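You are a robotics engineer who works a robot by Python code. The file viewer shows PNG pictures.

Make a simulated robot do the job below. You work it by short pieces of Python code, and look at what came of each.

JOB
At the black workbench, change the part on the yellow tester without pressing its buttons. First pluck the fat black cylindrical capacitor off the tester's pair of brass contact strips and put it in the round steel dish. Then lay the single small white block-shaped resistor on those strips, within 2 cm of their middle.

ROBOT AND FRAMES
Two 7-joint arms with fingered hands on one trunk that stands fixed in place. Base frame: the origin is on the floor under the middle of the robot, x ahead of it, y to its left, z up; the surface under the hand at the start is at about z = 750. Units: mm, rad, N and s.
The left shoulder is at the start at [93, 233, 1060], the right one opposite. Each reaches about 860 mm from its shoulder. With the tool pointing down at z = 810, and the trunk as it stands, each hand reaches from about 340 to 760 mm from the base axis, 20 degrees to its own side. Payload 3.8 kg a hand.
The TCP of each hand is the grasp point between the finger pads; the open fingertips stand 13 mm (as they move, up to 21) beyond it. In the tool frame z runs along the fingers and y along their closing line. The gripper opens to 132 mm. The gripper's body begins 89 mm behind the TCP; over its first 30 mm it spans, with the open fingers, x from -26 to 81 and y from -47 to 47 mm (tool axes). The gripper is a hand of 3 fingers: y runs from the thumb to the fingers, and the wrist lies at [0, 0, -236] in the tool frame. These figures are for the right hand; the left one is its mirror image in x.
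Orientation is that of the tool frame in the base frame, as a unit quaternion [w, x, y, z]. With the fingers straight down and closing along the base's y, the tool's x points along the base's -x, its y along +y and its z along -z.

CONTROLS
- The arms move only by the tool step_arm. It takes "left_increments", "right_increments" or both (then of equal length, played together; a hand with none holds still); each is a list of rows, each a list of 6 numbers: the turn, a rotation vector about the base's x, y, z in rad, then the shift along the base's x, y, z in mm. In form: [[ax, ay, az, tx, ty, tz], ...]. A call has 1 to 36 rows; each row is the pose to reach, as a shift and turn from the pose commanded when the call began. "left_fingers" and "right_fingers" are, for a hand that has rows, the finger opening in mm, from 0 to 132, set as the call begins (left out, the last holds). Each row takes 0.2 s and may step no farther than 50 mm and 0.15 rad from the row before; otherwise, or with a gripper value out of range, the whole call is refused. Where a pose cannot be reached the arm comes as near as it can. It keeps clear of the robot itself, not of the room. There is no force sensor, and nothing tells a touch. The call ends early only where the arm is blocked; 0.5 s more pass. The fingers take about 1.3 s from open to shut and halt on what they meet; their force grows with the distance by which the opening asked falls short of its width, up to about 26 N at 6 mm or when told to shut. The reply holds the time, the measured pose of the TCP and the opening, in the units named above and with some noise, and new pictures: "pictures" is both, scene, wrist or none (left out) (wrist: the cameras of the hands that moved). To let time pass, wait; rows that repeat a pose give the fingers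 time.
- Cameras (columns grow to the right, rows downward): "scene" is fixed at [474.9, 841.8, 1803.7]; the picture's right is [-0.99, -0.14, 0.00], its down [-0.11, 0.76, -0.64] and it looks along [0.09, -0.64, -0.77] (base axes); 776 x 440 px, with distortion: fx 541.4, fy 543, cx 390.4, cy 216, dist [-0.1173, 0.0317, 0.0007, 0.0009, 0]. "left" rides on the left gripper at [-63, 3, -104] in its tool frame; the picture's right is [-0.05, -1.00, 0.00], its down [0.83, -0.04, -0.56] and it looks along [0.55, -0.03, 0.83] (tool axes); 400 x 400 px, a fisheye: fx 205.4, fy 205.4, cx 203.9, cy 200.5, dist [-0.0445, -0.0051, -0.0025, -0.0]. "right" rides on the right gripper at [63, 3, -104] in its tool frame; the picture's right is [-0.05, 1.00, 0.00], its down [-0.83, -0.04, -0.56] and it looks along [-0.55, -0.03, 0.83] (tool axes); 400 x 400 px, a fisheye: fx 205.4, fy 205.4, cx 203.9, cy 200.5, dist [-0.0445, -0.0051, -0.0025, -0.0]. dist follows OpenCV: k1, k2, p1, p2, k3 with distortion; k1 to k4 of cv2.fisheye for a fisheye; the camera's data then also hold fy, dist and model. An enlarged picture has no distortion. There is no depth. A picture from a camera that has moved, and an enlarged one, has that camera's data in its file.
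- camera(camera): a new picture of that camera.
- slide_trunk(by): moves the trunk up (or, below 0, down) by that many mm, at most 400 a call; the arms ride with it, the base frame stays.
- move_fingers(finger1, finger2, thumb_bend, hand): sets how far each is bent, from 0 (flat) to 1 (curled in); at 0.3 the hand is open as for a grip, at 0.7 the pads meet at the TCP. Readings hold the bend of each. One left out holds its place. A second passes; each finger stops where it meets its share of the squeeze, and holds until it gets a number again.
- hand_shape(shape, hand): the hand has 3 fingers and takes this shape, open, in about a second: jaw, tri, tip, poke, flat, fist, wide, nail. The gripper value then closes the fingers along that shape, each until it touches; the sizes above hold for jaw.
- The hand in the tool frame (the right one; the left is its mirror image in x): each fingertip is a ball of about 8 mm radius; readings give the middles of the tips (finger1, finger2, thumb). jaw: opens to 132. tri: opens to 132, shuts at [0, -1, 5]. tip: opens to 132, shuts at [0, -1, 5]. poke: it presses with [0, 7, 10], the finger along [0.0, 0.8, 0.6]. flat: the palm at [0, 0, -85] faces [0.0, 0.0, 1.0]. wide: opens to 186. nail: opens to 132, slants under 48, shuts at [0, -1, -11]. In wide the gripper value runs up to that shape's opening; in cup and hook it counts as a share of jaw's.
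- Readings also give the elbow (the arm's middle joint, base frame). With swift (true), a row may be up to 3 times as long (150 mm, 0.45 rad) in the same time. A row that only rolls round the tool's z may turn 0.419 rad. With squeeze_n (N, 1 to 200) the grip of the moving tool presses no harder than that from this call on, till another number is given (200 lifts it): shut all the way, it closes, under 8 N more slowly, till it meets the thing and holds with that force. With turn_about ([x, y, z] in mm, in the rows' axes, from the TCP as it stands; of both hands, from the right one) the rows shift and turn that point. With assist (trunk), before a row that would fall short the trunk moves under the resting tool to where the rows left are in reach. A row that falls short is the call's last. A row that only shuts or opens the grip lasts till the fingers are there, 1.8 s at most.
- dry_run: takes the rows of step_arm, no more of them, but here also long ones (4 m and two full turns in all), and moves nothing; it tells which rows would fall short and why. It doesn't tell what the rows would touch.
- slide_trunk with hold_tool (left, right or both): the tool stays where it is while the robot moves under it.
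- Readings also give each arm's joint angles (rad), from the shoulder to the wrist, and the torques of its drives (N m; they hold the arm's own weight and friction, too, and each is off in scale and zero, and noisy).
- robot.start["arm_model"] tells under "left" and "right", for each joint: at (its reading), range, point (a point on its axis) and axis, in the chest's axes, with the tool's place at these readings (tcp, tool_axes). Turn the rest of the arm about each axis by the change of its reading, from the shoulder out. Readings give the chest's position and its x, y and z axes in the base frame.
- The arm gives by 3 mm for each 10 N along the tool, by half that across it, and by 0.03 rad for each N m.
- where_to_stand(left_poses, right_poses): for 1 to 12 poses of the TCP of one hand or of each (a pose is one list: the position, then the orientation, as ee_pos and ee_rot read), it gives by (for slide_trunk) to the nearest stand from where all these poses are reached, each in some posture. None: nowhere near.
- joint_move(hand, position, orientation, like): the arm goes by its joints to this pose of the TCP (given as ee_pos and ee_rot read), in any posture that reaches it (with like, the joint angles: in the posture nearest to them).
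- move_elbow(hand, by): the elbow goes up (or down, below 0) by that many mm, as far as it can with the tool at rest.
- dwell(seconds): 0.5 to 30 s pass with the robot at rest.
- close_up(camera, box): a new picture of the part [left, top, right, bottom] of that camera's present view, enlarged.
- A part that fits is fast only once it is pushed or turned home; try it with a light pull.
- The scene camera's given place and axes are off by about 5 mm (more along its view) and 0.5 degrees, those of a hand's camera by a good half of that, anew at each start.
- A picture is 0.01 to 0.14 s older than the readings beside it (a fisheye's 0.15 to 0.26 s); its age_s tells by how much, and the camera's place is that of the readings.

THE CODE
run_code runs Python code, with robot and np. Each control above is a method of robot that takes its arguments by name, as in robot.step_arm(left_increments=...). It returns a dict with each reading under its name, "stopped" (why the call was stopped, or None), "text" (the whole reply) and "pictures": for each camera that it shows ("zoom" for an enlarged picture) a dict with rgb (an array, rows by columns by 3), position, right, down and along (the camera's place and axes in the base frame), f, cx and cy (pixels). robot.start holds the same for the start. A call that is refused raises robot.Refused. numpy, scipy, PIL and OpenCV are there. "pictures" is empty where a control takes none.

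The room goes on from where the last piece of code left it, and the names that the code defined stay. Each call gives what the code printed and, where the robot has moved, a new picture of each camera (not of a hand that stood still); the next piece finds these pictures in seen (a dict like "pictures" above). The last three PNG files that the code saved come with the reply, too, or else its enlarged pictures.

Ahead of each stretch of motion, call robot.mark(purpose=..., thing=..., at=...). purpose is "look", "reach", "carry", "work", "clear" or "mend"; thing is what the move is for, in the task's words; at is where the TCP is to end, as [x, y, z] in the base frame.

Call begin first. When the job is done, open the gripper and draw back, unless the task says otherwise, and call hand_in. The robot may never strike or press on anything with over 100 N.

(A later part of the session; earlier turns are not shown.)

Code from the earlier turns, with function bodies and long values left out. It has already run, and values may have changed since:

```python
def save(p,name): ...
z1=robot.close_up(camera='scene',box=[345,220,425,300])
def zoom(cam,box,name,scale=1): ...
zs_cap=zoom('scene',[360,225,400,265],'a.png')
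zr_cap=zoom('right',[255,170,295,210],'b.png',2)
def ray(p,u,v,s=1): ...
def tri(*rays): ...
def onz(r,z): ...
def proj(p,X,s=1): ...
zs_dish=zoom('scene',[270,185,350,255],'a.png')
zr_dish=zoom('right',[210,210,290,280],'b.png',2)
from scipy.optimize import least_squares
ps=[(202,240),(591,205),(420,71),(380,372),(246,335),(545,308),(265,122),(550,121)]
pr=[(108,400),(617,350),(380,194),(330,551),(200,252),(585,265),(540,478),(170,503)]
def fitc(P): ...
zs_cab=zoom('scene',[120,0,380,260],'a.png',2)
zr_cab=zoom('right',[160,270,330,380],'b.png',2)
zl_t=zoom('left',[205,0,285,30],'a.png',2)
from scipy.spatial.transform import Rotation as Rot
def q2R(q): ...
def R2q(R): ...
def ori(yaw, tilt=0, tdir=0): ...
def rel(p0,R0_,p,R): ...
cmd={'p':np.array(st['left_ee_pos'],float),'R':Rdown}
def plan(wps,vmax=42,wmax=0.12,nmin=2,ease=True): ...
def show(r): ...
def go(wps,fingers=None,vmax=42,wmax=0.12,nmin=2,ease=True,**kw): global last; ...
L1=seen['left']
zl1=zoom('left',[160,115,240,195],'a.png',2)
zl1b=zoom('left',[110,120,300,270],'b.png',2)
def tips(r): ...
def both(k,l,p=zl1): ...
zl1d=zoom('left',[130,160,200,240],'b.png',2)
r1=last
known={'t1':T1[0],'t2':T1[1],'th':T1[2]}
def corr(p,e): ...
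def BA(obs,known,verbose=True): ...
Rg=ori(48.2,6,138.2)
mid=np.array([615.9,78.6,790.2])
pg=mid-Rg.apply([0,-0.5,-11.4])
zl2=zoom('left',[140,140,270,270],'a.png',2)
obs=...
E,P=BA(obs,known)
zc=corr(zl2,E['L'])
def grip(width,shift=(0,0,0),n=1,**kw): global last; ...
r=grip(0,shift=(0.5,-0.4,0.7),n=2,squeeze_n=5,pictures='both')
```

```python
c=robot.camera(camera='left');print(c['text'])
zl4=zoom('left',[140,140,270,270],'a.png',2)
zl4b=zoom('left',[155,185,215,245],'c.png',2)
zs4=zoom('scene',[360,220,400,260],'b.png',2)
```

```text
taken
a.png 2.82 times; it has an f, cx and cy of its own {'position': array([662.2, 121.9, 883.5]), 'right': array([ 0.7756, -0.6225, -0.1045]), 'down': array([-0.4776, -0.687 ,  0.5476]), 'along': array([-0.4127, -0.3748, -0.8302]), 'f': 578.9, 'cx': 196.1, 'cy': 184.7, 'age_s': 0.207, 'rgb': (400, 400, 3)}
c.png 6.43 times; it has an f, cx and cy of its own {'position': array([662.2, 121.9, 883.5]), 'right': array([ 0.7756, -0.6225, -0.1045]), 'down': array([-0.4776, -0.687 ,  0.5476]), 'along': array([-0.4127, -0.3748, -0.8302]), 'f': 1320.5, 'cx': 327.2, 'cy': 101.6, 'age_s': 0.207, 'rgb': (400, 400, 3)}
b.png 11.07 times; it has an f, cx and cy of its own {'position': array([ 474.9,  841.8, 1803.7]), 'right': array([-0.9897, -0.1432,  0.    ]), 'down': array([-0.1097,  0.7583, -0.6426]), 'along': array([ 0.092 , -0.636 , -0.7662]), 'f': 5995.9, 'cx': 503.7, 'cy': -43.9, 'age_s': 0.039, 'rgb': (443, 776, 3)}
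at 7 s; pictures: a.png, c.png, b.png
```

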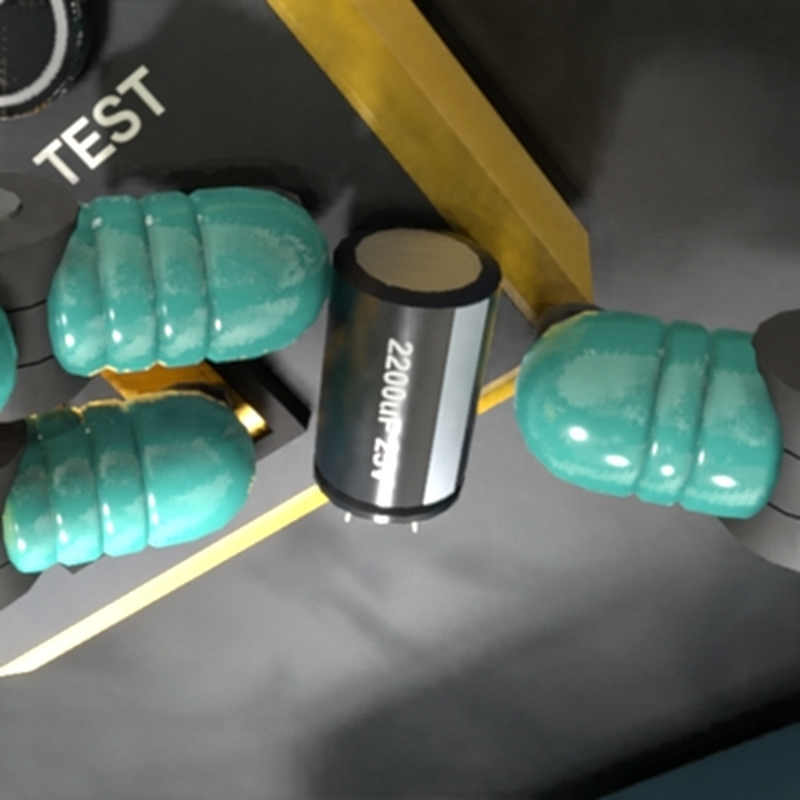

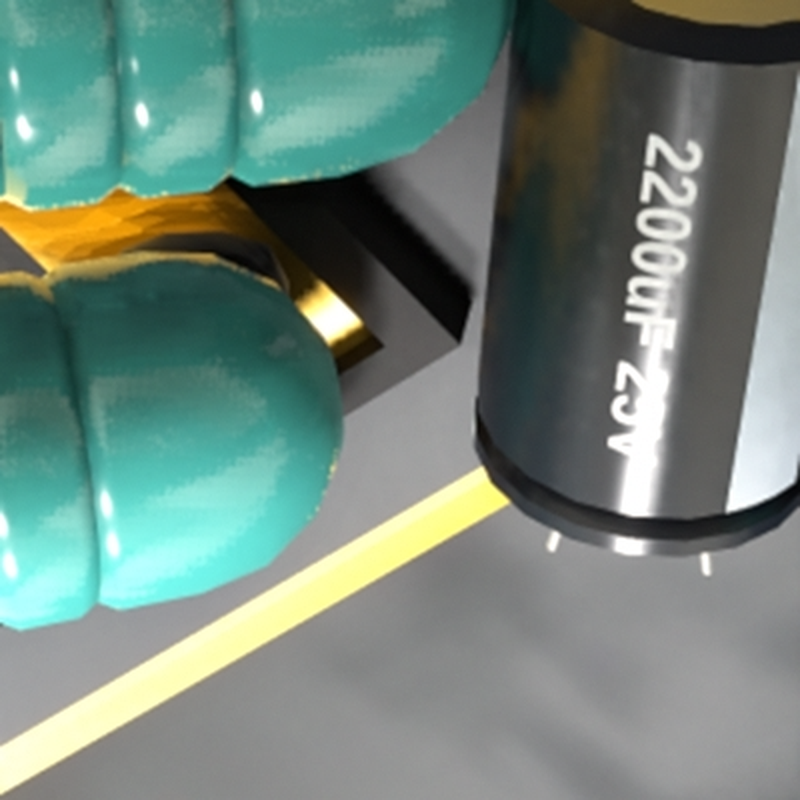

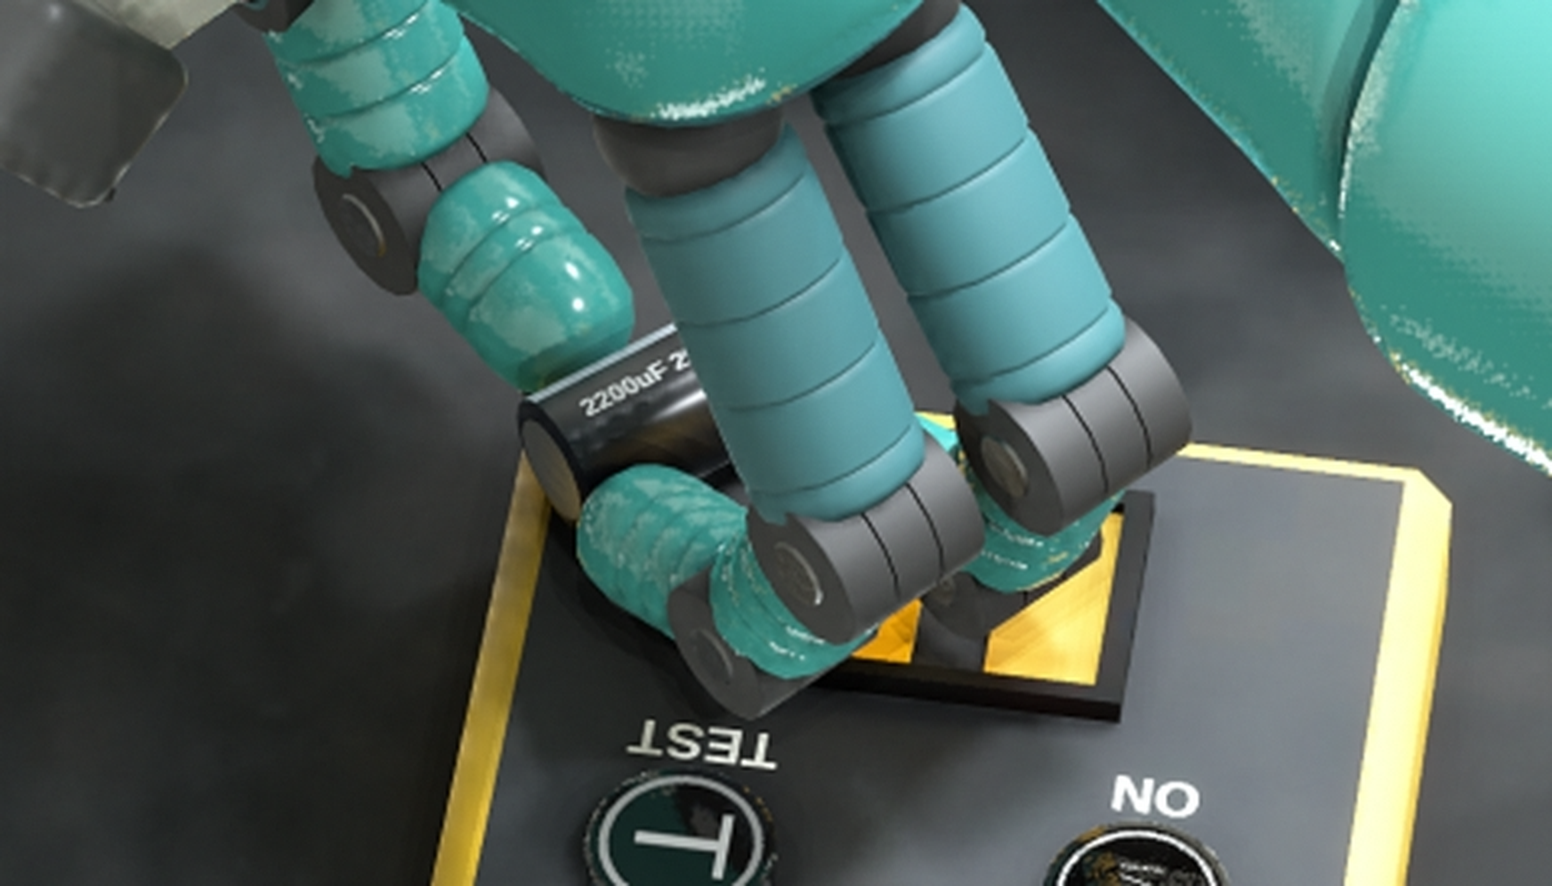

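```python
zl4w=zoom('left',[40,40,260,260],'a.png',3)
zl4t=zoom('left',[100,105,180,185],'b.png',2)
zl4d=zoom('left',[320,30,400,230],'c.png',2)
```

```text
a.png 0.76 times; it has an f, cx and cy of its own {'position': array([662.2, 121.9, 883.5]), 'right': array([ 0.7756, -0.6225, -0.1045]), 'down': array([-0.4776, -0.687 ,  0.5476]), 'along': array([-0.4127, -0.3748, -0.8302]), 'f': 156.2, 'cx': 334.9, 'cy': 334.9, 'age_s': 0.207, 'rgb': (400, 400, 3)}
b.png 3.84 times; it has an f, cx and cy of its own {'position': array([662.2, 121.9, 883.5]), 'right': array([ 0.7756, -0.6225, -0.1045]), 'down': array([-0.4776, -0.687 ,  0.5476]), 'along': array([-0.4127, -0.3748, -0.8302]), 'f': 788.5, 'cx': 492.3, 'cy': 456.1, 'age_s': 0.207, 'rgb': (400, 400, 3)}
c.png 0.82 times; it has an f, cx and cy of its own {'position': array([662.2, 121.9, 883.5]), 'right': array([ 0.7756, -0.6225, -0.1045]), 'down': array([-0.4776, -0.687 ,  0.5476]), 'along': array([-0.4127, -0.3748, -0.8302]), 'f': 167.5, 'cx': 40.6, 'cy': 359.1, 'age_s': 0.207, 'rgb': (400, 400, 3)}
at 7 s; pictures: a.png, b.png, c.png
```

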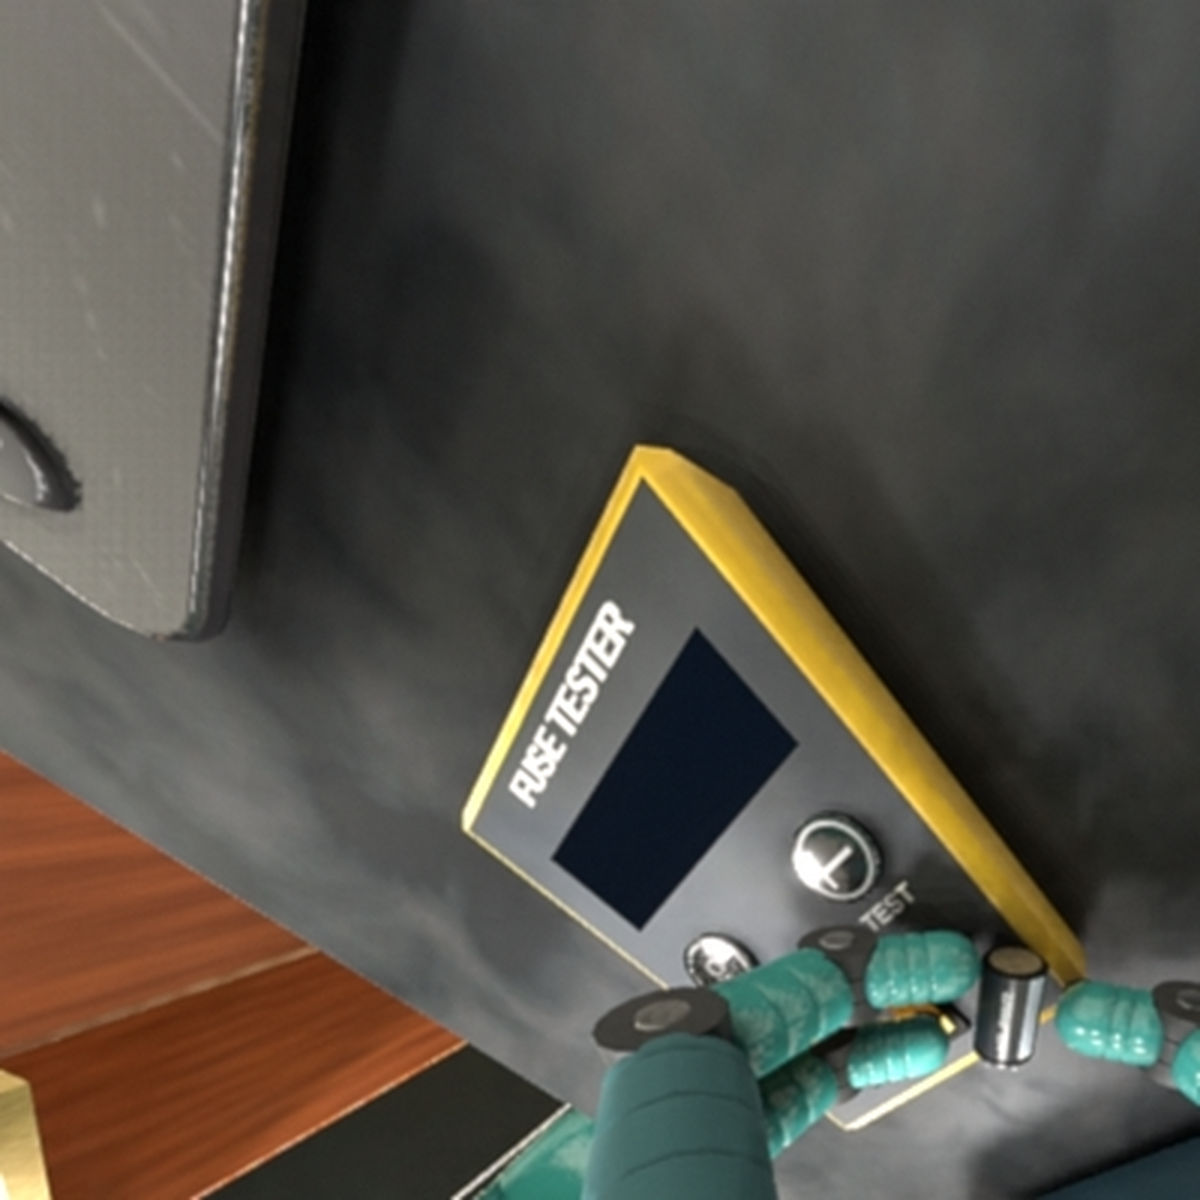

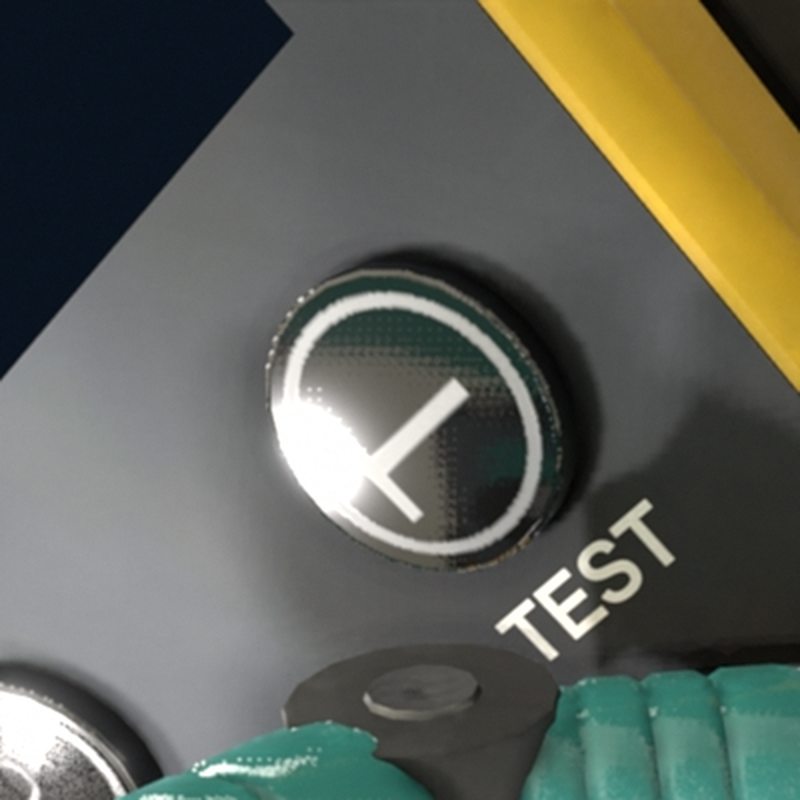

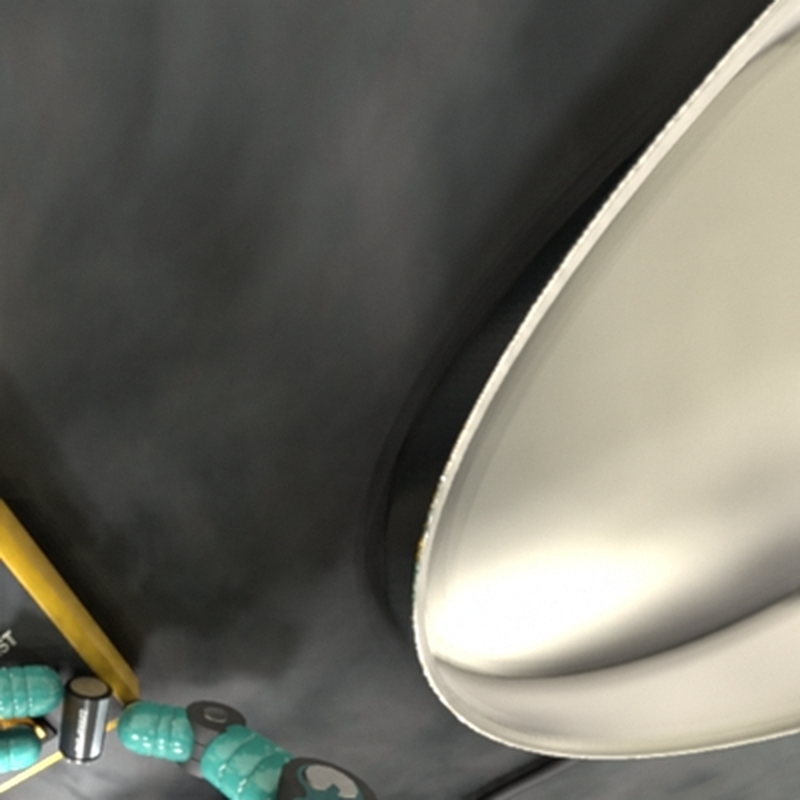

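```python
obs=[o for o in obs if o[1] is not zl2]
zs0=z1['pictures']['zoom']
for k,(a,b,c_) in {'D++':((697,628),(294,299),(76,56)),'D+-':((798,743),(302,252),(116,58)),'D--':((640,930),(470,270),(93,256)),'D-+':((552,859),(462,319),(60,255))}.items():
    obs+=[('L',zl4w,k,*a,3,2),('S',zs0,k,*b,1,1),('L',zl_t,k,*c_,2,1.5)]
for k,(a,b) in {'G++':((643,476),(263,328)),'G-+':((472,828),(482,355)),'G--':((847,1125),(516,121))}.items():
    obs+=[('L',zl4w,k,*a,3,2.5),('S',zs0,k,*b,1,1.2)]
obs+=[('L',zl4t,'TEST',411,423,2,4),('L',zl4b,'f+-',460,343,2,6)]
def BA2(obs,known,lagpics):
    names=sorted({o[2] for o in obs}-set(known))
    X0=[tri(*[ray(o[1],o[3],o[4],o[5]) for o in obs if o[2]==n])[0] for n in names]
    sig={'L':[1.6,1.6,1.6]+[np.radians(.2)]*3,'R':[1.6,1.6,1.6]+[np.radians(.2)]*3,'S':[3,3,8]+[np.radians(.35)]*3}
    nl=len(lagpics);o0=18+3*nl
    def unpack(x):
        E={c:x[6*i:6*i+6]*sig[c] for i,c in enumerate('LRS')}
        P=dict(known);P.update({n:x[o0+3*i:o0+3+3*i] for i,n in enumerate(names)});return E,P
    def f(x):
        E,P=unpack(x);res=[x[:o0]]
        for c,p,n,u,v,s,sg in obs:
            q=corr(p,E[c])
            if n not in known:
                for j,(pics,sgl) in enumerate(lagpics):
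                    if any(p is a for a in pics): q['position']=q['position']+x[18+3*j:21+3*j]*sgl
            res.append((proj(q,P[n],s)-[u,v])/sg)
        return np.concatenate(res)
    s=least_squares(f,np.r_[np.zeros(o0),np.ravel(X0)])
    E,P=unpack(s.x);C=np.linalg.inv(s.jac.T@s.jac);sd=np.sqrt(np.diag(C))
    print('rms',np.sqrt(np.mean(s.fun**2)).round(2),'lags',[(s.x[18+3*j:21+3*j]*lagpics[j][1]).round(1) for j in range(nl)])
    for c in E:print(c,E[c][:3].round(1),np.degrees(E[c][3:]).round(2))
    for i,n in enumerate(names):print(n,P[n].round(1),sd[o0+3*i:o0+3+3*i].round(1))
    return E,P
lags=[([zl1,zl1b,zl1d],3.0)]
E,P=BA2(obs,known,lags)
```

```text
rms 0.55 lags [array([-2. ,  0.1,  2.6])]
L [-0.2  0.4 -1.1] [0.13 0.3  0.07]
R [1.7 0.2 3.1] [-0.06 -0.15  0.33]
S [ 1.6  0.7 -5.2] [-0.08  0.23  0.1 ]
D++ [616.8 172.4 781.2] [0.4 0.5 0.8]
D+- [617.2 149.  781.6] [0.4 0.5 0.8]
D-+ [547.2 172.3 781.1] [0.5 0.5 0.8]
D-- [547.4 148.7 781.7] [0.5 0.5 0.8]
G++ [627.1 188.5 781.3] [0.5 0.5 0.9]
G-+ [537.2 188.5 780.7] [0.6 0.6 0.9]
G-- [537.5  68.5 780.8] [0.7 0.9 1.2]
ON [558.2 128.6 784.2] [0.4 0.5 0.8]
TEST [606.2 128.6 784.5] [0.4 0.4 0.8]
corner [626.6  68.6 782. ] [0.4 0.6 0.9]
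d++ [538.1 368.7 769.1] [0.8 0.8 1.3]
d+- [538.1 308.7 768.4] [0.7 0.7 1.3]
d-+ [513.6 368.6 768.7] [0.8 0.8 1.3]
d-- [513.9 308.4 768.8] [0.7 0.7 1.3]
f++ [601.  104.5 784.7] [0.4 0.5 0.8]
f+- [600.9  76.4 784.7] [0.4 0.5 0.8]
f-+ [562.9 104.  784.6] [0.4 0.5 0.8]
f-- [562.7  75.6 783.9] [0.5 0.6 0.9]
lead1 [603.   60.5 787.3] [0.4 0.6 0.9]
lead2 [597.4  65.7 787.3] [0.4 0.6 0.9]
text2 [620.5  86.3 797.7] [0.4 0.5 0.9]
textV [609.8  74.2 797.4] [0.4 0.5 0.8]
at 7 s; pictures: none, as the robot has not moved
```

```python
S4=corr(zs4,E['S']);S00=corr(zs_cap,E['S']);L4=corr(zl4,E['L'])
print('start: face',onz(ray(S00,286,194),789.3),'sil',onz(ray(S00,272,163),794),onz(ray(S00,358,103),794))
print('now: face',onz(ray(S4,549,469,2),789.3),'sil',onz(ray(S4,530,398,2),794),onz(ray(S4,675,325,2),794))
print('left(0.2 s old)',onz(ray(L4,418,262,2),789.3),onz(ray(L4,388,472,2),789.3), np.linalg.norm(onz(ray(L4,333,262,2),789.3)-onz(ray(L4,501,272,2),789.3)))
print(last['text'])
```

```text
start: face [623.9  89.2 789.3] sil [627.5  84.9 794. ] [611.9  66.4 794. ]
now: face [627.   85.5 789.3] sil [629.9  80.  794. ] [616.1  68.  794. ]
left(0.2 s old) [625.1  87.  789.3] [607.2  69.3 789.3] 15.697452022541764
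t: 6.5
left_ee_pos: [614.0, 80.4, 778.4]
left_ee_rot: [-0.02, -0.408, 0.911, 0.048]
left_gripper_width: 19.8
left_shape: nail
left_bend: [0.72, 0.66, 0.55]
left_fingertips: [[-12.9, 12.5, -10.7], [11.8, 23.3, -10.5], [0.0, -18.0, -11.9]]
left_joint angles: [2.009, 0.625, -1.443, 1.042, -1.484, 1.546, 0.12]
left_joint torques: [17.41, 3.83, 7.0, -0.86, 0.06, 0.28, -0.05]
left_elbow: [417.3, 267.5, 1051.9]
right_ee_pos: [434.9, -60.5, 1060.8]
right_ee_rot: [-0.001, 0.0, 1.0, 0.001]
right_gripper_width: 131.9
right_shape: jaw
right_bend: [0.3, 0.3, 0.3]
right_fingertips: [[12.1, 74.1, 4.8], [-12.0, 73.9, 4.6], [0.0, -75.1, 4.2]]
right_joint angles: [2.26, 0.871, -0.922, 1.717, 1.951, -2.011, -0.077]
right_joint torques: [15.55, 2.42, 7.05, -1.33, 0.01, 0.0, 0.0]
right_elbow: [385.7, -323.7, 1159.8]
left joints allow a turn about the tool's z of: [2.967, -2.793]
trunk travel left (down, up): [-350.0, 132.0]
chest position: [46.8, 0.5, 1048.2]
chest axes: [[0.8737, 0.0, -0.4865], [0.0, 1.0, -0.0001], [0.4865, 0.0001, 0.8737]]
at 7 s; pictures: none, as the robot has not moved
```

```python
robot.mark(purpose='carry',thing='fat black cylindrical capacitor',at=[765,46,756])
r=go([(cmd['p']+[0,0,3.6],Rg)],vmax=1.8,nmin=3,pictures='both')
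for t in tips(r):print(t.round(1))
zl5=zoom('left',[140,140,270,270],'a.png',2)
zs5=zoom('scene',[360,220,400,260],'b.png',2)
```

```text
3 rows
{'t': 7.6, 'stopped': None, 'left_ee_pos': [616.3, 80.1, 784.1], 'left_ee_rot': [-0.02, -0.408, 0.911, 0.048], 'left_gripper_width': 15.3, 'left_bend': [0.73, 0.69, 0.55], 'left_fingertips': [[-11.7, 12.0, -10.9], [13.1, 18.0, -10.9], [0.0, -15.9, -13.0]], 'left_joint angles': [2.014, 0.628, -1.44, 1.042, -1.482, 1.553, 0.119], 'left_elbow': [416.3, 263.7, 1051.3], 'chest position': [46.8, 0.4, 1048.2]}
err [1.2 0.8 0.9] [ 0.09 -0.13  0.04]
[616.   96.  796.2]
[595.   81.5 796.8]
[629.1  68.6 795.4]
a.png 2.82 times; it has an f, cx and cy of its own {'position': array([662.8, 121.3, 887.5]), 'right': array([ 0.7752, -0.6229, -0.1051]), 'down': array([-0.4785, -0.6876,  0.5461]), 'along': array([-0.4125, -0.373 , -0.8311]), 'f': 578.9, 'cx': 196.1, 'cy': 184.7, 'age_s': 0.205, 'rgb': (400, 400, 3)}
b.png 11.07 times; it has an f, cx and cy of its own {'position': array([ 474.9,  841.8, 1803.7]), 'right': array([-0.9897, -0.1432,  0.    ]), 'down': array([-0.1097,  0.7583, -0.6426]), 'along': array([ 0.092 , -0.636 , -0.7662]), 'f': 5995.9, 'cx': 503.7, 'cy': -43.9, 'age_s': 0.037, 'rgb': (443, 776, 3)}
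at 8 s; pictures: scene, left, a.png, b.png
```

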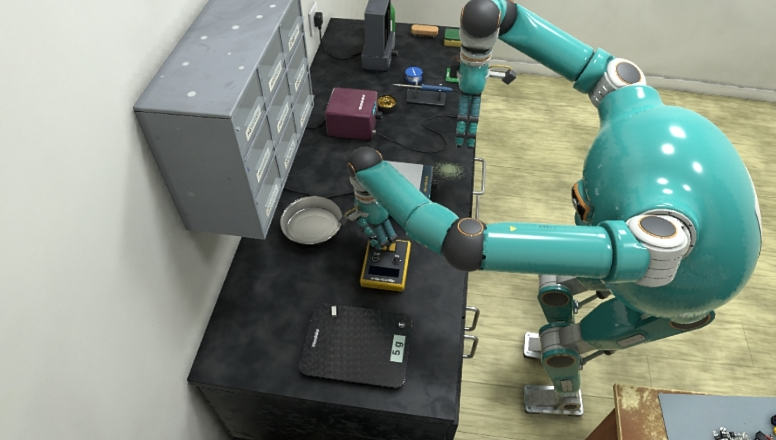

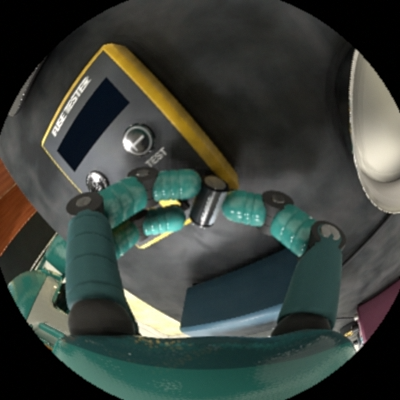

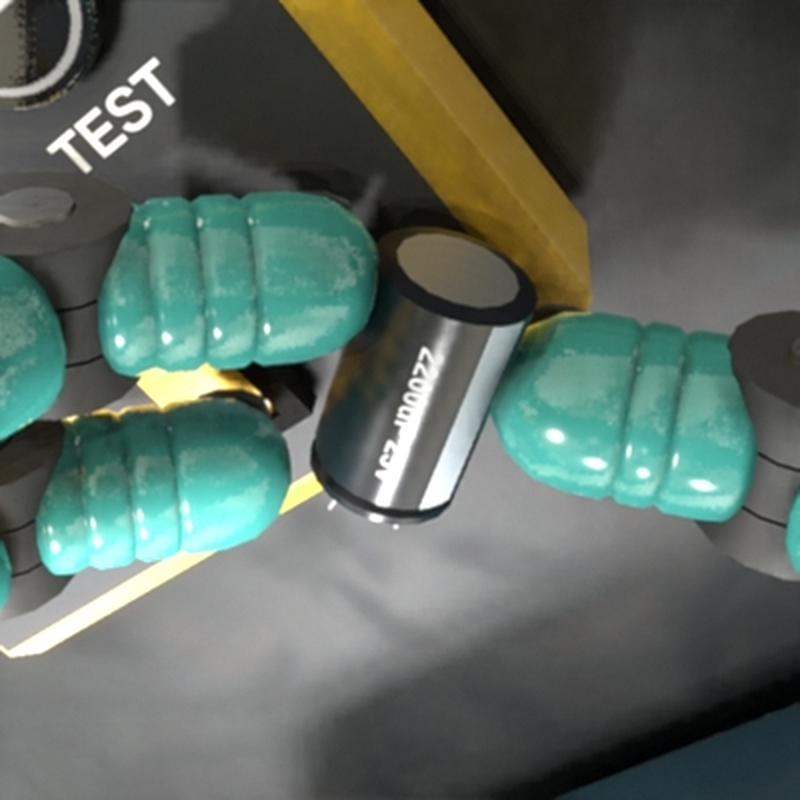

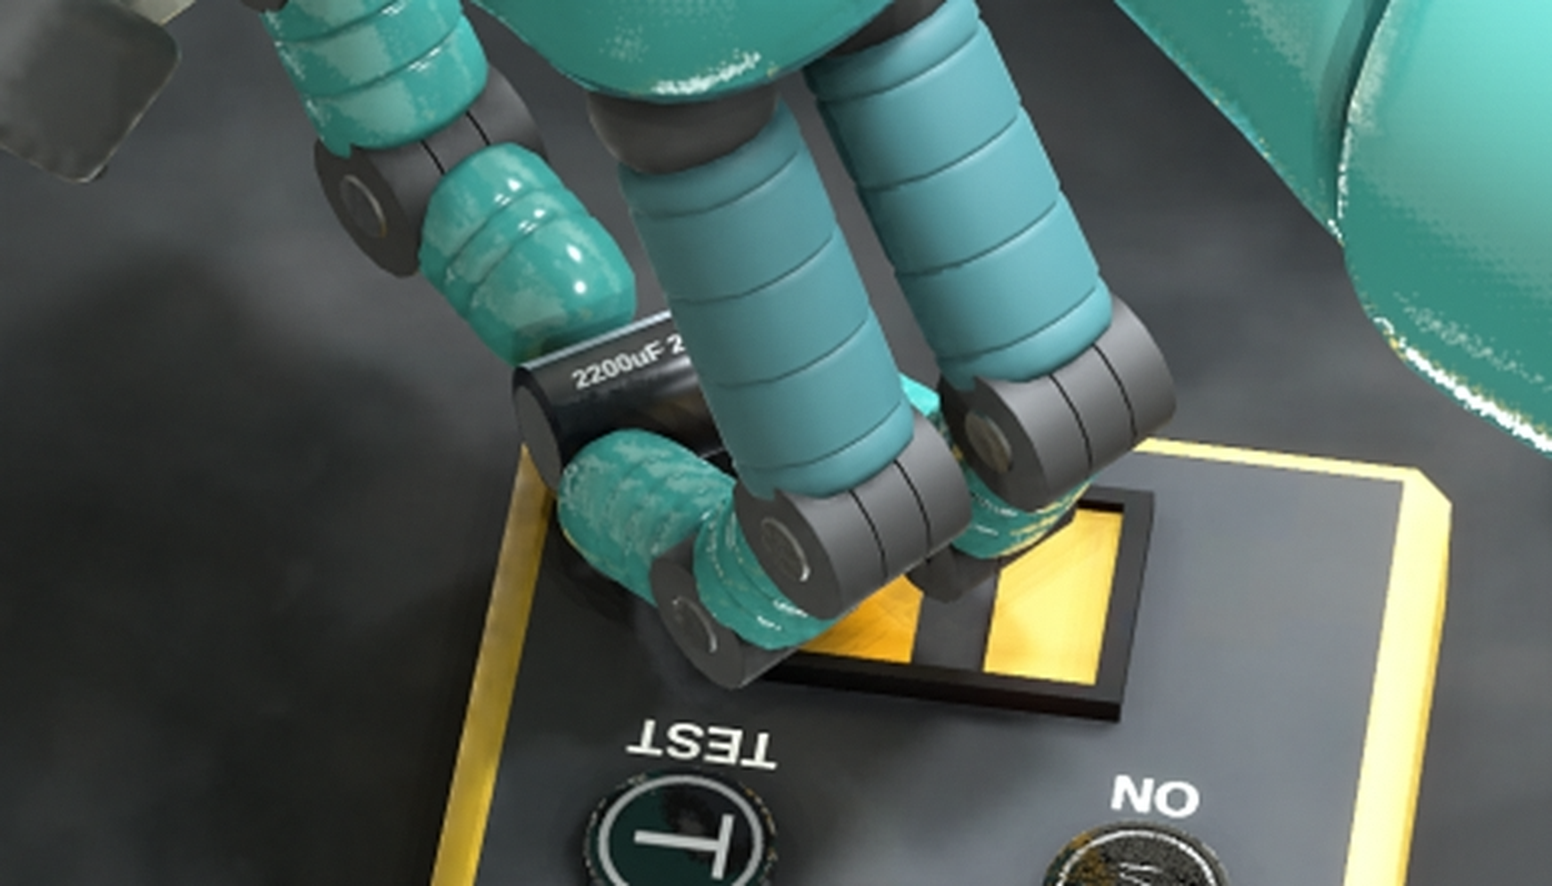

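```python
r5=last
zl5w=zoom('left',[40,120,360,380],'a.png',3)
Sd=corr(zs_dish,E['S']);Rd=corr(zr_dish,E['R']);Ld=corr(zl4d,E['L'])
pl=[(765,12),(640,152),(520,332),(440,490),(413,620),(435,695),(520,748),(640,758),(780,740)]
for z in (782,786,790,794):
    print(z,fitc(np.array([onz(ray(Sd,*p),z) for p in ps])),fitc(np.array([onz(ray(Rd,*p,2),z) for p in pr])),fitc(np.array([onz(ray(Ld,*p,2),z) for p in pl])))
fs=[(244,280),(270,210),(330,160),(410,142),(490,155),(545,195),(568,250)]
fr=[(140,350),(175,410),(240,447),(320,455),(420,436),(500,388),(547,305)]
for z in (750,754,758):
    print('floor',z,fitc(np.array([onz(ray(Sd,*p),z) for p in fs])),fitc(np.array([onz(ray(Rd,*p,2),z) for p in fr])))
print('tester foot',tri(ray(corr(zs0,E['S']),258,370),ray(corr(zl4w,E['L']),738,489,3)))
print('cab',tri(ray(corr(zs_cab,E['S']),1003,376,2),ray(corr(zr_cab,E['R']),62,337,2)))
```

```text
a.png 0.45 times; it has an f, cx and cy of its own {'position': array([662.8, 121.3, 887.5]), 'right': array([ 0.7752, -0.6229, -0.1051]), 'down': array([-0.4785, -0.6876,  0.5461]), 'along': array([-0.4125, -0.373 , -0.8311]), 'f': 93.2, 'cx': 199.8, 'cy': 199.8, 'age_s': 0.205, 'rgb': (400, 400, 3)}
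782 (array([782.1,  34.4,  75.9]), np.float64(1.5)) (array([790.9,  46.3,  77.4]), np.float64(1.2)) (array([794.6,  32.8,  86. ]), np.float64(0.8))
786 (array([780.9,  37.6,  75.6]), np.float64(1.6)) (array([786.5,  45.3,  76.6]), np.float64(1.2)) (array([789.4,  36.3,  82.6]), np.float64(0.8))
790 (array([779.7,  40.7,  75.4]), np.float64(1.5)) (array([782.1,  44.2,  75.8]), np.float64(1.2)) (array([784.2,  39.8,  79.2]), np.float64(0.7))
794 (array([778.4,  43.9,  75.1]), np.float64(1.5)) (array([777.8,  43.1,  75. ]), np.float64(1.1)) (array([779.1,  43.3,  75.9]), np.float64(0.7))
floor 750 (array([782.3,  31.7,  64.1]), np.float64(0.9)) (array([794.1,  46.4,  66. ]), np.float64(0.9))
floor 754 (array([781.1,  34.8,  63.8]), np.float64(0.8)) (array([790.1,  45.4,  65.3]), np.float64(1.0))
floor 758 (array([780. ,  37.8,  63.6]), np.float64(0.9)) (array([786. ,  44.4,  64.7]), np.float64(0.9))
tester foot (array([630.6, 191.7, 753.8]), [1.1, 1.1])
cab (array([ 792.3, -130.8, 1003. ]), [0.3, 0.3])
at 8 s; pictures: a.png
```

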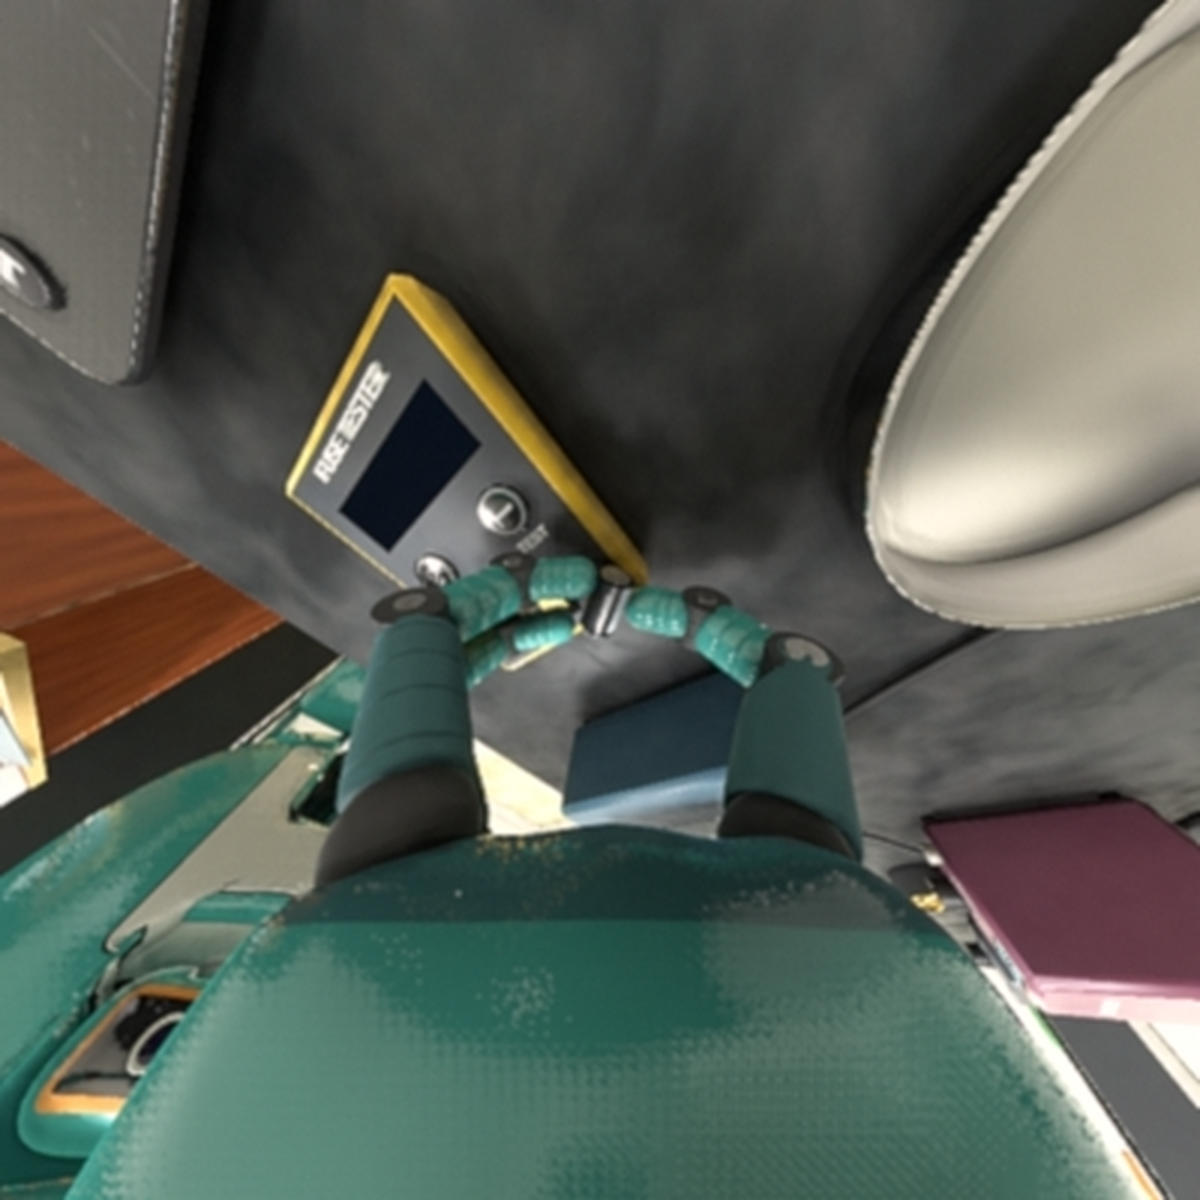

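```python
Rt=q2R(r5['left_ee_rot']);pt=np.array(r5['left_ee_pos'])
w=dict(zl5w)
for nm,uv,xp in (('f1 mid',(408,601),-22),('f1 dist',(515,562),-21.5),('th dist',(705,597),-9.5),('th mid',(806,650),-10.5)):
    o,d=ray(corr(w,E['L']),*uv,3);o=Rt.inv().apply(o-pt);d=Rt.inv().apply(d);print(nm,(o+d*(xp-o[0])/d[0]).round(1))
for nm,uv,xp in (('f1 mid30',(67,208),-22),('th mid30',(338,236),-10.5)):
    o,d=ray(corr(L1,E['L']),*uv);Rq=q2R(r1['left_ee_rot']);o=Rq.inv().apply(o-np.array(r1['left_ee_pos']));d=Rq.inv().apply(d);print(nm,(o+d*(xp-o[0])/d[0]).round(1))
for yaw,tilt,td in [(48,20,-15),(48,16,-15),(20,20,-15),(0,20,-15),(-15,20,-15),(-15,16,-15),(0,18,0),(0,22,0)]:
    R=ori(yaw,tilt,td);p=np.array([778,43,764])-R.apply([0,0,-12])
    r=robot.dry_run(left_increments=[rel(cmd['p'],cmd['R'],p+[0,0,60],R),rel(cmd['p'],cmd['R'],p,R)]);print(yaw,tilt,td,r['text'].split('\n')[0][:250])
```

```text
f1 mid [-22.   48.2 -47.8]
f1 dist [-21.5  28.6 -23.1]
th dist [ -9.5 -37.2 -20. ]
th mid [-10.5 -56.9 -47.3]
f1 mid30 [-22.   56.7 -50.6]
th mid30 [-10.5 -60.7 -48.5]
48 20 -15 left hand would fall short: row 1, 2 (row 1: the arm is stretched; short by 23.0 mm and 0.052 rad; the last pose is in reach with the trunk moved by -100.0 mm; with assist the robot looks for a place from which the rows are in reach)
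48 16 -15 left hand would fall short: row 1, 2 (row 1: the arm is stretched; short by 53.0 mm and 0.105 rad; the last pose is in reach with the trunk moved by -150.0 mm; with assist the robot looks for a place from which the rows are in reach)
20 20 -15 left hand would fall short: row 1, 2 (row 1: the arm is stretched; short by 22.0 mm and 0.087 rad; the last pose is in reach with the trunk moved by -100.0 mm; with assist the robot looks for a place from which the rows are in reach)
0 20 -15 left hand would fall short: row 1, 2 (row 1: the arm is stretched; short by 22.0 mm and 0.122 rad; the last pose is in reach with the trunk moved by -100.0 mm; with assist the robot looks for a place from which the rows are in reach)
-15 20 -15 left hand would fall short: row 1, 2 (row 1: the arm is stretched; short by 20.0 mm and 0.122 rad; the last pose is in reach with the trunk moved by -100.0 mm; with assist the robot looks for a place from which the rows are in reach)
-15 16 -15 left hand would fall short: row 1, 2 (row 1: the arm is stretched; short by 47.0 mm and 0.314 rad; the last pose is in reach with the trunk moved by -150.0 mm; with assist the robot looks for a place from which the rows are in reach)
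0 18 0 left hand would fall short: row 1, 2 (row 1: the arm is stretched; short by 45.0 mm and 0.227 rad; the last pose is in reach with the trunk moved by -150.0 mm; with assist the robot looks for a place from which the rows are in reach)
0 22 0 left hand would fall short: row 1, 2 (row 1: the arm is stretched; short by 14.0 mm and 0.07 rad; the last pose is in reach with the trunk moved by -50.0 mm; with assist the robot looks for a place from which the rows are in reach)
at 8 s; pictures: scene
```

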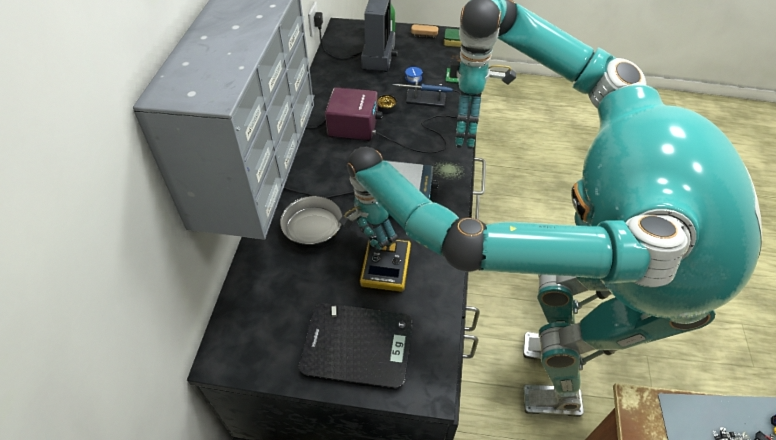

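```python
def handpts(op):
    h=op/2+8; d=(op-30)/2
    pts=[]
    def chain(x,J):
        for (a,ra),(b,rb) in zip(J[:-1],J[1:]):
            for t in np.linspace(0,1,5): pts.append((x,*(np.array(a)*(1-t)+np.array(b)*t),8.5))
        pts.append((x,*J[0][0],8.3))
        for (a,ra) in J[1:]:
            for dx in(-5,5):pts.append((x+dx,*a,ra))
    for x in(-12.3,12.3): chain(x,[((h-0.4,-10.8),8),((42.6+d,-21.4),10.5),((56.7+0.65*d,-50.6),11.5),((35,-95),12)])
    chain(0,[((-h-0.6,-12.3),8),((-44.9-d,-17.5),10.5),((-60.7-0.55*d,-48.5),12),((-35,-95),12)])
    pts.append((-63,3,-104,25))
    return np.array(pts)
DC=np.array([778.3,43.3]);ZF=754.
prof=np.array([(0,ZF),(52,ZF),(59,ZF+3),(63.5,764),(75,793.5)])
def dishclear(Pw,rad):
    rr=np.linalg.norm(Pw[:,:2]-DC,axis=1);Q=np.c_[rr,Pw[:,2]]
    D=[]
    for a,b in zip(prof[:-1],prof[1:]):
        t=np.clip((Q-a)@(b-a)/((b-a)@(b-a)),0,1);D.append(np.linalg.norm(Q-a-np.outer(t,b-a),axis=1)-rad)
    D=np.array(D);return D[0].min(),D[1:].min()
SH=np.array([93,233,1060.])
def wr(p,R):return p+R.apply([0,0,-236])
for yaw,tilt,td,dz in [(48,20,-15,60),(0,22,0,60)]:
    R=ori(yaw,tilt,td);p=np.array([778,43,764+dz])-R.apply([0,0,-12]);print(np.linalg.norm(wr(p,R)-SH))
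print(np.linalg.norm(wr(np.array([765,48,830]),ori(50,27,-15))-SH))
H=handpts(24)
res=[]
for yaw in (-30,-22,-15,-8,0,10,20,30):
  for tilt in (24,27,30,33,36):
    for td in (-25,-15,-5):
      R=ori(yaw,tilt,td);Hw=R.apply(H[:,:3]-[0,0,-11])
      zc_=ZF+1.5+max((H[:,3]-Hw[:,2]).max(),0)
      for dx in range(-20,31,4):
        for dy in range(-16,17,4):
          c_=np.array([DC[0]+dx,DC[1]+dy,zc_]);p=c_-R.apply([0,0,-11])
          dist=np.linalg.norm(wr(p,R)-SH)
          if dist>612: continue
          f,wc=dishclear(Hw+c_,H[:,3]);res.append((wc,zc_-ZF-8,dist,yaw,tilt,td,dx,dy))
res=np.array(res)
for tilt in (24,27,30,33,36):
    for drop in (8,10,13):
        m=res[(res[:,4]==tilt)&(res[:,1]<drop)]
        if len(m):print(tilt,drop,m[np.argmax(m[:,0])].round(1))
```

```text
634.7657029824445
631.0375852806927
590.1908323352554
24 8 [ -2.9   7.6 608.6 -22.   24.  -25.  -20.   -4. ]
24 10 [ -2.2   8.5 609.5 -15.   24.  -25.  -20.   -8. ]
24 13 [ -2.2   8.5 609.5 -15.   24.  -25.  -20.   -8. ]
27 8 [ -1.2   7.8 611.7 -15.   27.  -15.   -4.    0. ]
27 10 [  2.    9.2 611.2 -15.   27.  -25.   -8.   -8. ]
27 13 [  2.    9.2 611.2 -15.   27.  -25.   -8.   -8. ]
30 8 [ 5.0e-01  7.1e+00  6.1e+02 -2.2e+01  3.0e+01 -1.5e+01  4.0e+00  0.0e+00]
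30 10 [  3.4   9.9 609.5 -15.   30.  -25.    0.   -8. ]
30 13 [  5.   10.9 610.4  -8.   30.  -25.    0.  -12. ]
33 8 [  3.3   7.8 609.8 -22.   33.   -5.   12.    4. ]
33 10 [  3.7   9.8 611.8   0.   33.   -5.   12.   -4. ]
33 13 [  7.5  12.9 611.   10.   33.  -15.   12.  -12. ]
36 8 [  3.8   7.9 608.8 -22.   36.  -15.   20.   -4. ]
36 10 [  4.4   8.4 611.9 -30.   36.  -25.   20.   -8. ]
36 13 [  7.5  12.1 608.1  10.   36.   -5.   16.   -8. ]
at 8 s; pictures: none, as the robot has not moved
```

```python
best=[]
H=handpts(23)
for yaw in (-10,-5,0,5,10):
  for tilt in (32,33,34):
    for td in (-25,-20,-15,-10):
      R=ori(yaw,tilt,td);Hw=R.apply(H[:,:3]-[0,0,-11])
      zc_=ZF+1.5+(H[:,3]-Hw[:,2]).max()
      for dx in range(-4,21,2):
        for dy in range(-16,9,2):
          c_=np.array([DC[0]+dx,DC[1]+dy,zc_]);p=c_-R.apply([0,0,-11]);dist=np.linalg.norm(wr(p,R)-SH)
          if dist>604: continue
          f,wc=dishclear(Hw+c_,H[:,3]);best.append((wc,zc_-ZF-8,dist,yaw,tilt,td,dx,dy))
best=np.array(best);np.set_printoptions(suppress=True,linewidth=160)
for drop in (9,10,11,12):
    m=best[best[:,1]<drop];print(m[np.argmax(m[:,0])].round(1))
m=best[best[:,1]<11];b=m[np.argmax(m[:,0])]
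Rdish=ori(*b[3:6]);cdish=np.array([DC[0]+b[6],DC[1]+b[7],ZF+8+b[1]]);pdish=cdish-Rdish.apply([0,0,-11]);print(cdish,pdish)
wps=[(cmd['p']+[0,0,28],Rg),([690,60,826],ori(25,16,-20)),(pdish+[-8,2,50],Rdish)]
rows=plan(wps,vmax=26,wmax=0.11)
print(rows.round(2))
allrows=rows.tolist()+[rel(cmd['p'],cmd['R'],pdish,Rdish)]
print(robot.dry_run(left_increments=allrows)['text'])
for row in rows:
    R=Rot.from_rotvec(row[:3])*cmd['R'];p=cmd['p']+row[3:];W=R.apply(H[:,:3])+p
    print(np.round(dishclear(W,H[:,3]),1),(W[:,2]-H[:,3]).min().round(1),wr(p,R).round(0))
```

```text
[  1.7   8.9 603.9 -10.   33.  -10.    6.   -2. ]
[  2.8   9.9 603.2 -10.   34.  -15.    8.   -6. ]
[  4.7  10.8 603.6  -5.   34.  -15.    8.   -8. ]
[  6.2  11.6 603.   -5.   34.  -20.    6.  -12. ]
[786.3         35.3        772.79405088] [792.24152754  33.70797249 763.67463758]
[[  0.     0.     0.     0.     0.     7.55]
 [  0.     0.     0.     0.     0.    17.76]
 [  0.     0.     0.     0.     0.    26.82]
 [ -0.    -0.    -0.     0.74  -0.19  30.22]
 [ -0.01  -0.02  -0.02   4.41  -1.14  33.2 ]
 [ -0.03  -0.06  -0.06  11.53  -2.98  36.  ]
 [ -0.05  -0.11  -0.12  21.98  -5.68  38.45]
 [ -0.08  -0.17  -0.19  35.12  -9.07  40.42]
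 [ -0.1   -0.24  -0.27  49.79 -12.86  41.82]
 [ -0.12  -0.3   -0.35  64.42 -16.63  42.6 ]
 [ -0.13  -0.35  -0.42  77.35 -19.97  42.78]
 [ -0.12  -0.4   -0.49  89.45 -23.09  42.53]
 [ -0.11  -0.44  -0.56 101.43 -26.18  41.91]
 [ -0.1   -0.48  -0.62 113.09 -29.18  40.93]
 [ -0.08  -0.51  -0.68 124.2  -32.05  39.63]
 [ -0.06  -0.55  -0.74 134.55 -34.72  38.08]
 [ -0.04  -0.57  -0.79 143.96 -37.14  36.39]
 [ -0.02  -0.6   -0.84 152.24 -39.28  34.67]
 [ -0.    -0.62  -0.87 159.26 -41.08  33.03]
 [  0.01  -0.63  -0.91 164.91 -42.54  31.6 ]
 [  0.03  -0.64  -0.93 169.1  -43.62  30.46]]
every row is in reach
left fingertips at the last pose, as now bent (base frame): [[798.0, 47.0, 778.0], [778.0, 56.0, 764.0], [784.0, 21.0, 775.0]]
[80.6 42.4] 792.4 [ 634.   63. 1025.]
[86.6 46.6] 802.6 [ 634.   63. 1036.]
[92.4 50.4] 811.7 [ 634.   63. 1045.]
[94.4 51.7] 815.1 [ 633.   63. 1048.]
[95.  51.4] 818.5 [ 632.   64. 1052.]
[94.5 49.8] 822.1 [ 631.   66. 1055.]
[93.3 47.8] 823.3 [ 629.   69. 1057.]
[92.  46.3] 823.8 [ 628.   73. 1059.]
[91.  46.1] 823.4 [ 627.   77. 1058.]
[87.6 42.3] 822.6 [ 627.   81. 1055.]
[82.7 37.1] 821.5 [ 629.   82. 1052.]
[77.4 33.4] 820.3 [ 632.   82. 1049.]
[72.  26.9] 818.9 [ 635.   82. 1045.]
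[66.2 23.8] 817.2 [ 638.   81. 1040.]
[62.  23.8] 815.4 [ 641.   79. 1035.]
[59.5 22. ] 813.5 [ 645.   78. 1030.]
[57.6 23.4] 811.6 [ 648.   76. 1025.]
[55.7 26.3] 809.7 [ 651.   74. 1020.]
[54.  29.4] 808.0 [ 653.   72. 1016.]
[52.6 32. ] 806.6 [ 655.   71. 1012.]
[51.5 33.8] 805.5 [ 657.   70. 1009.]
at 8 s; pictures: scene
```

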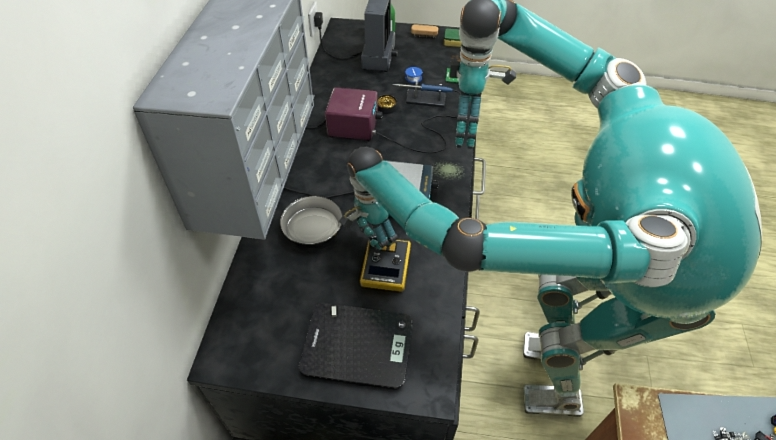

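```python
robot.mark(purpose='carry',thing='fat black cylindrical capacitor to the round steel dish',at=pdish.round(1).tolist())
r=go(wps,vmax=30,wmax=0.135,pictures='both')
r6=r
zl6=zoom('left',[140,140,270,270],'a.png',2)
zl6w=zoom('left',[60,60,345,300],'b.png',3)
zs6=zoom('scene',[265,150,385,255],'c.png',2)
```

```text
17 rows
{'t': 11.5, 'stopped': None, 'left_ee_pos': [784.2, 37.2, 812.5], 'left_ee_rot': [0.286, 0.044, 0.955, -0.064], 'left_gripper_width': 12.7, 'left_bend': [0.73, 0.7, 0.56], 'left_fingertips': [[-11.9, 11.2, -9.1], [11.7, 18.2, -10.9], [0.0, -15.9, -13.0]], 'left_joint angles': [2.025, 0.576, -1.463, 0.88, -1.796, 0.927, -0.792], 'left_elbow': [419.7, 247.8, 1044.9], 'chest position': [48.3, 0.8, 1045.1]}
err [-0.   1.5 -1.2] [-0.01 -0.09 -0.27]
a.png 2.82 times; it has an f, cx and cy of its own {'position': array([781. ,  53. , 933.2]), 'right': array([-0.0744, -0.9894,  0.1245]), 'down': array([-0.9971,  0.0755,  0.0045]), 'along': array([-0.0139, -0.1238, -0.9922]), 'f': 578.9, 'cx': 196.1, 'cy': 184.7, 'age_s': 0.198, 'rgb': (400, 400, 3)}
b.png 0.82 times; it has an f, cx and cy of its own {'position': array([781. ,  53. , 933.2]), 'right': array([-0.0744, -0.9894,  0.1245]), 'down': array([-0.9971,  0.0755,  0.0045]), 'along': array([-0.0139, -0.1238, -0.9922]), 'f': 167.8, 'cx': 203.5, 'cy': 240.8, 'age_s': 0.198, 'rgb': (400, 400, 3)}
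c.png 4.19 times; it has an f, cx and cy of its own {'position': array([ 474.9,  841.8, 1803.7]), 'right': array([-0.9897, -0.1432,  0.    ]), 'down': array([-0.1097,  0.7583, -0.6426]), 'along': array([ 0.092 , -0.636 , -0.7662]), 'f': 2269.6, 'cx': 664.6, 'cy': 278.2, 'age_s': 0.03, 'rgb': (443, 776, 3)}
at 12 s; pictures: scene, left, a.png, b.png, c.png
```

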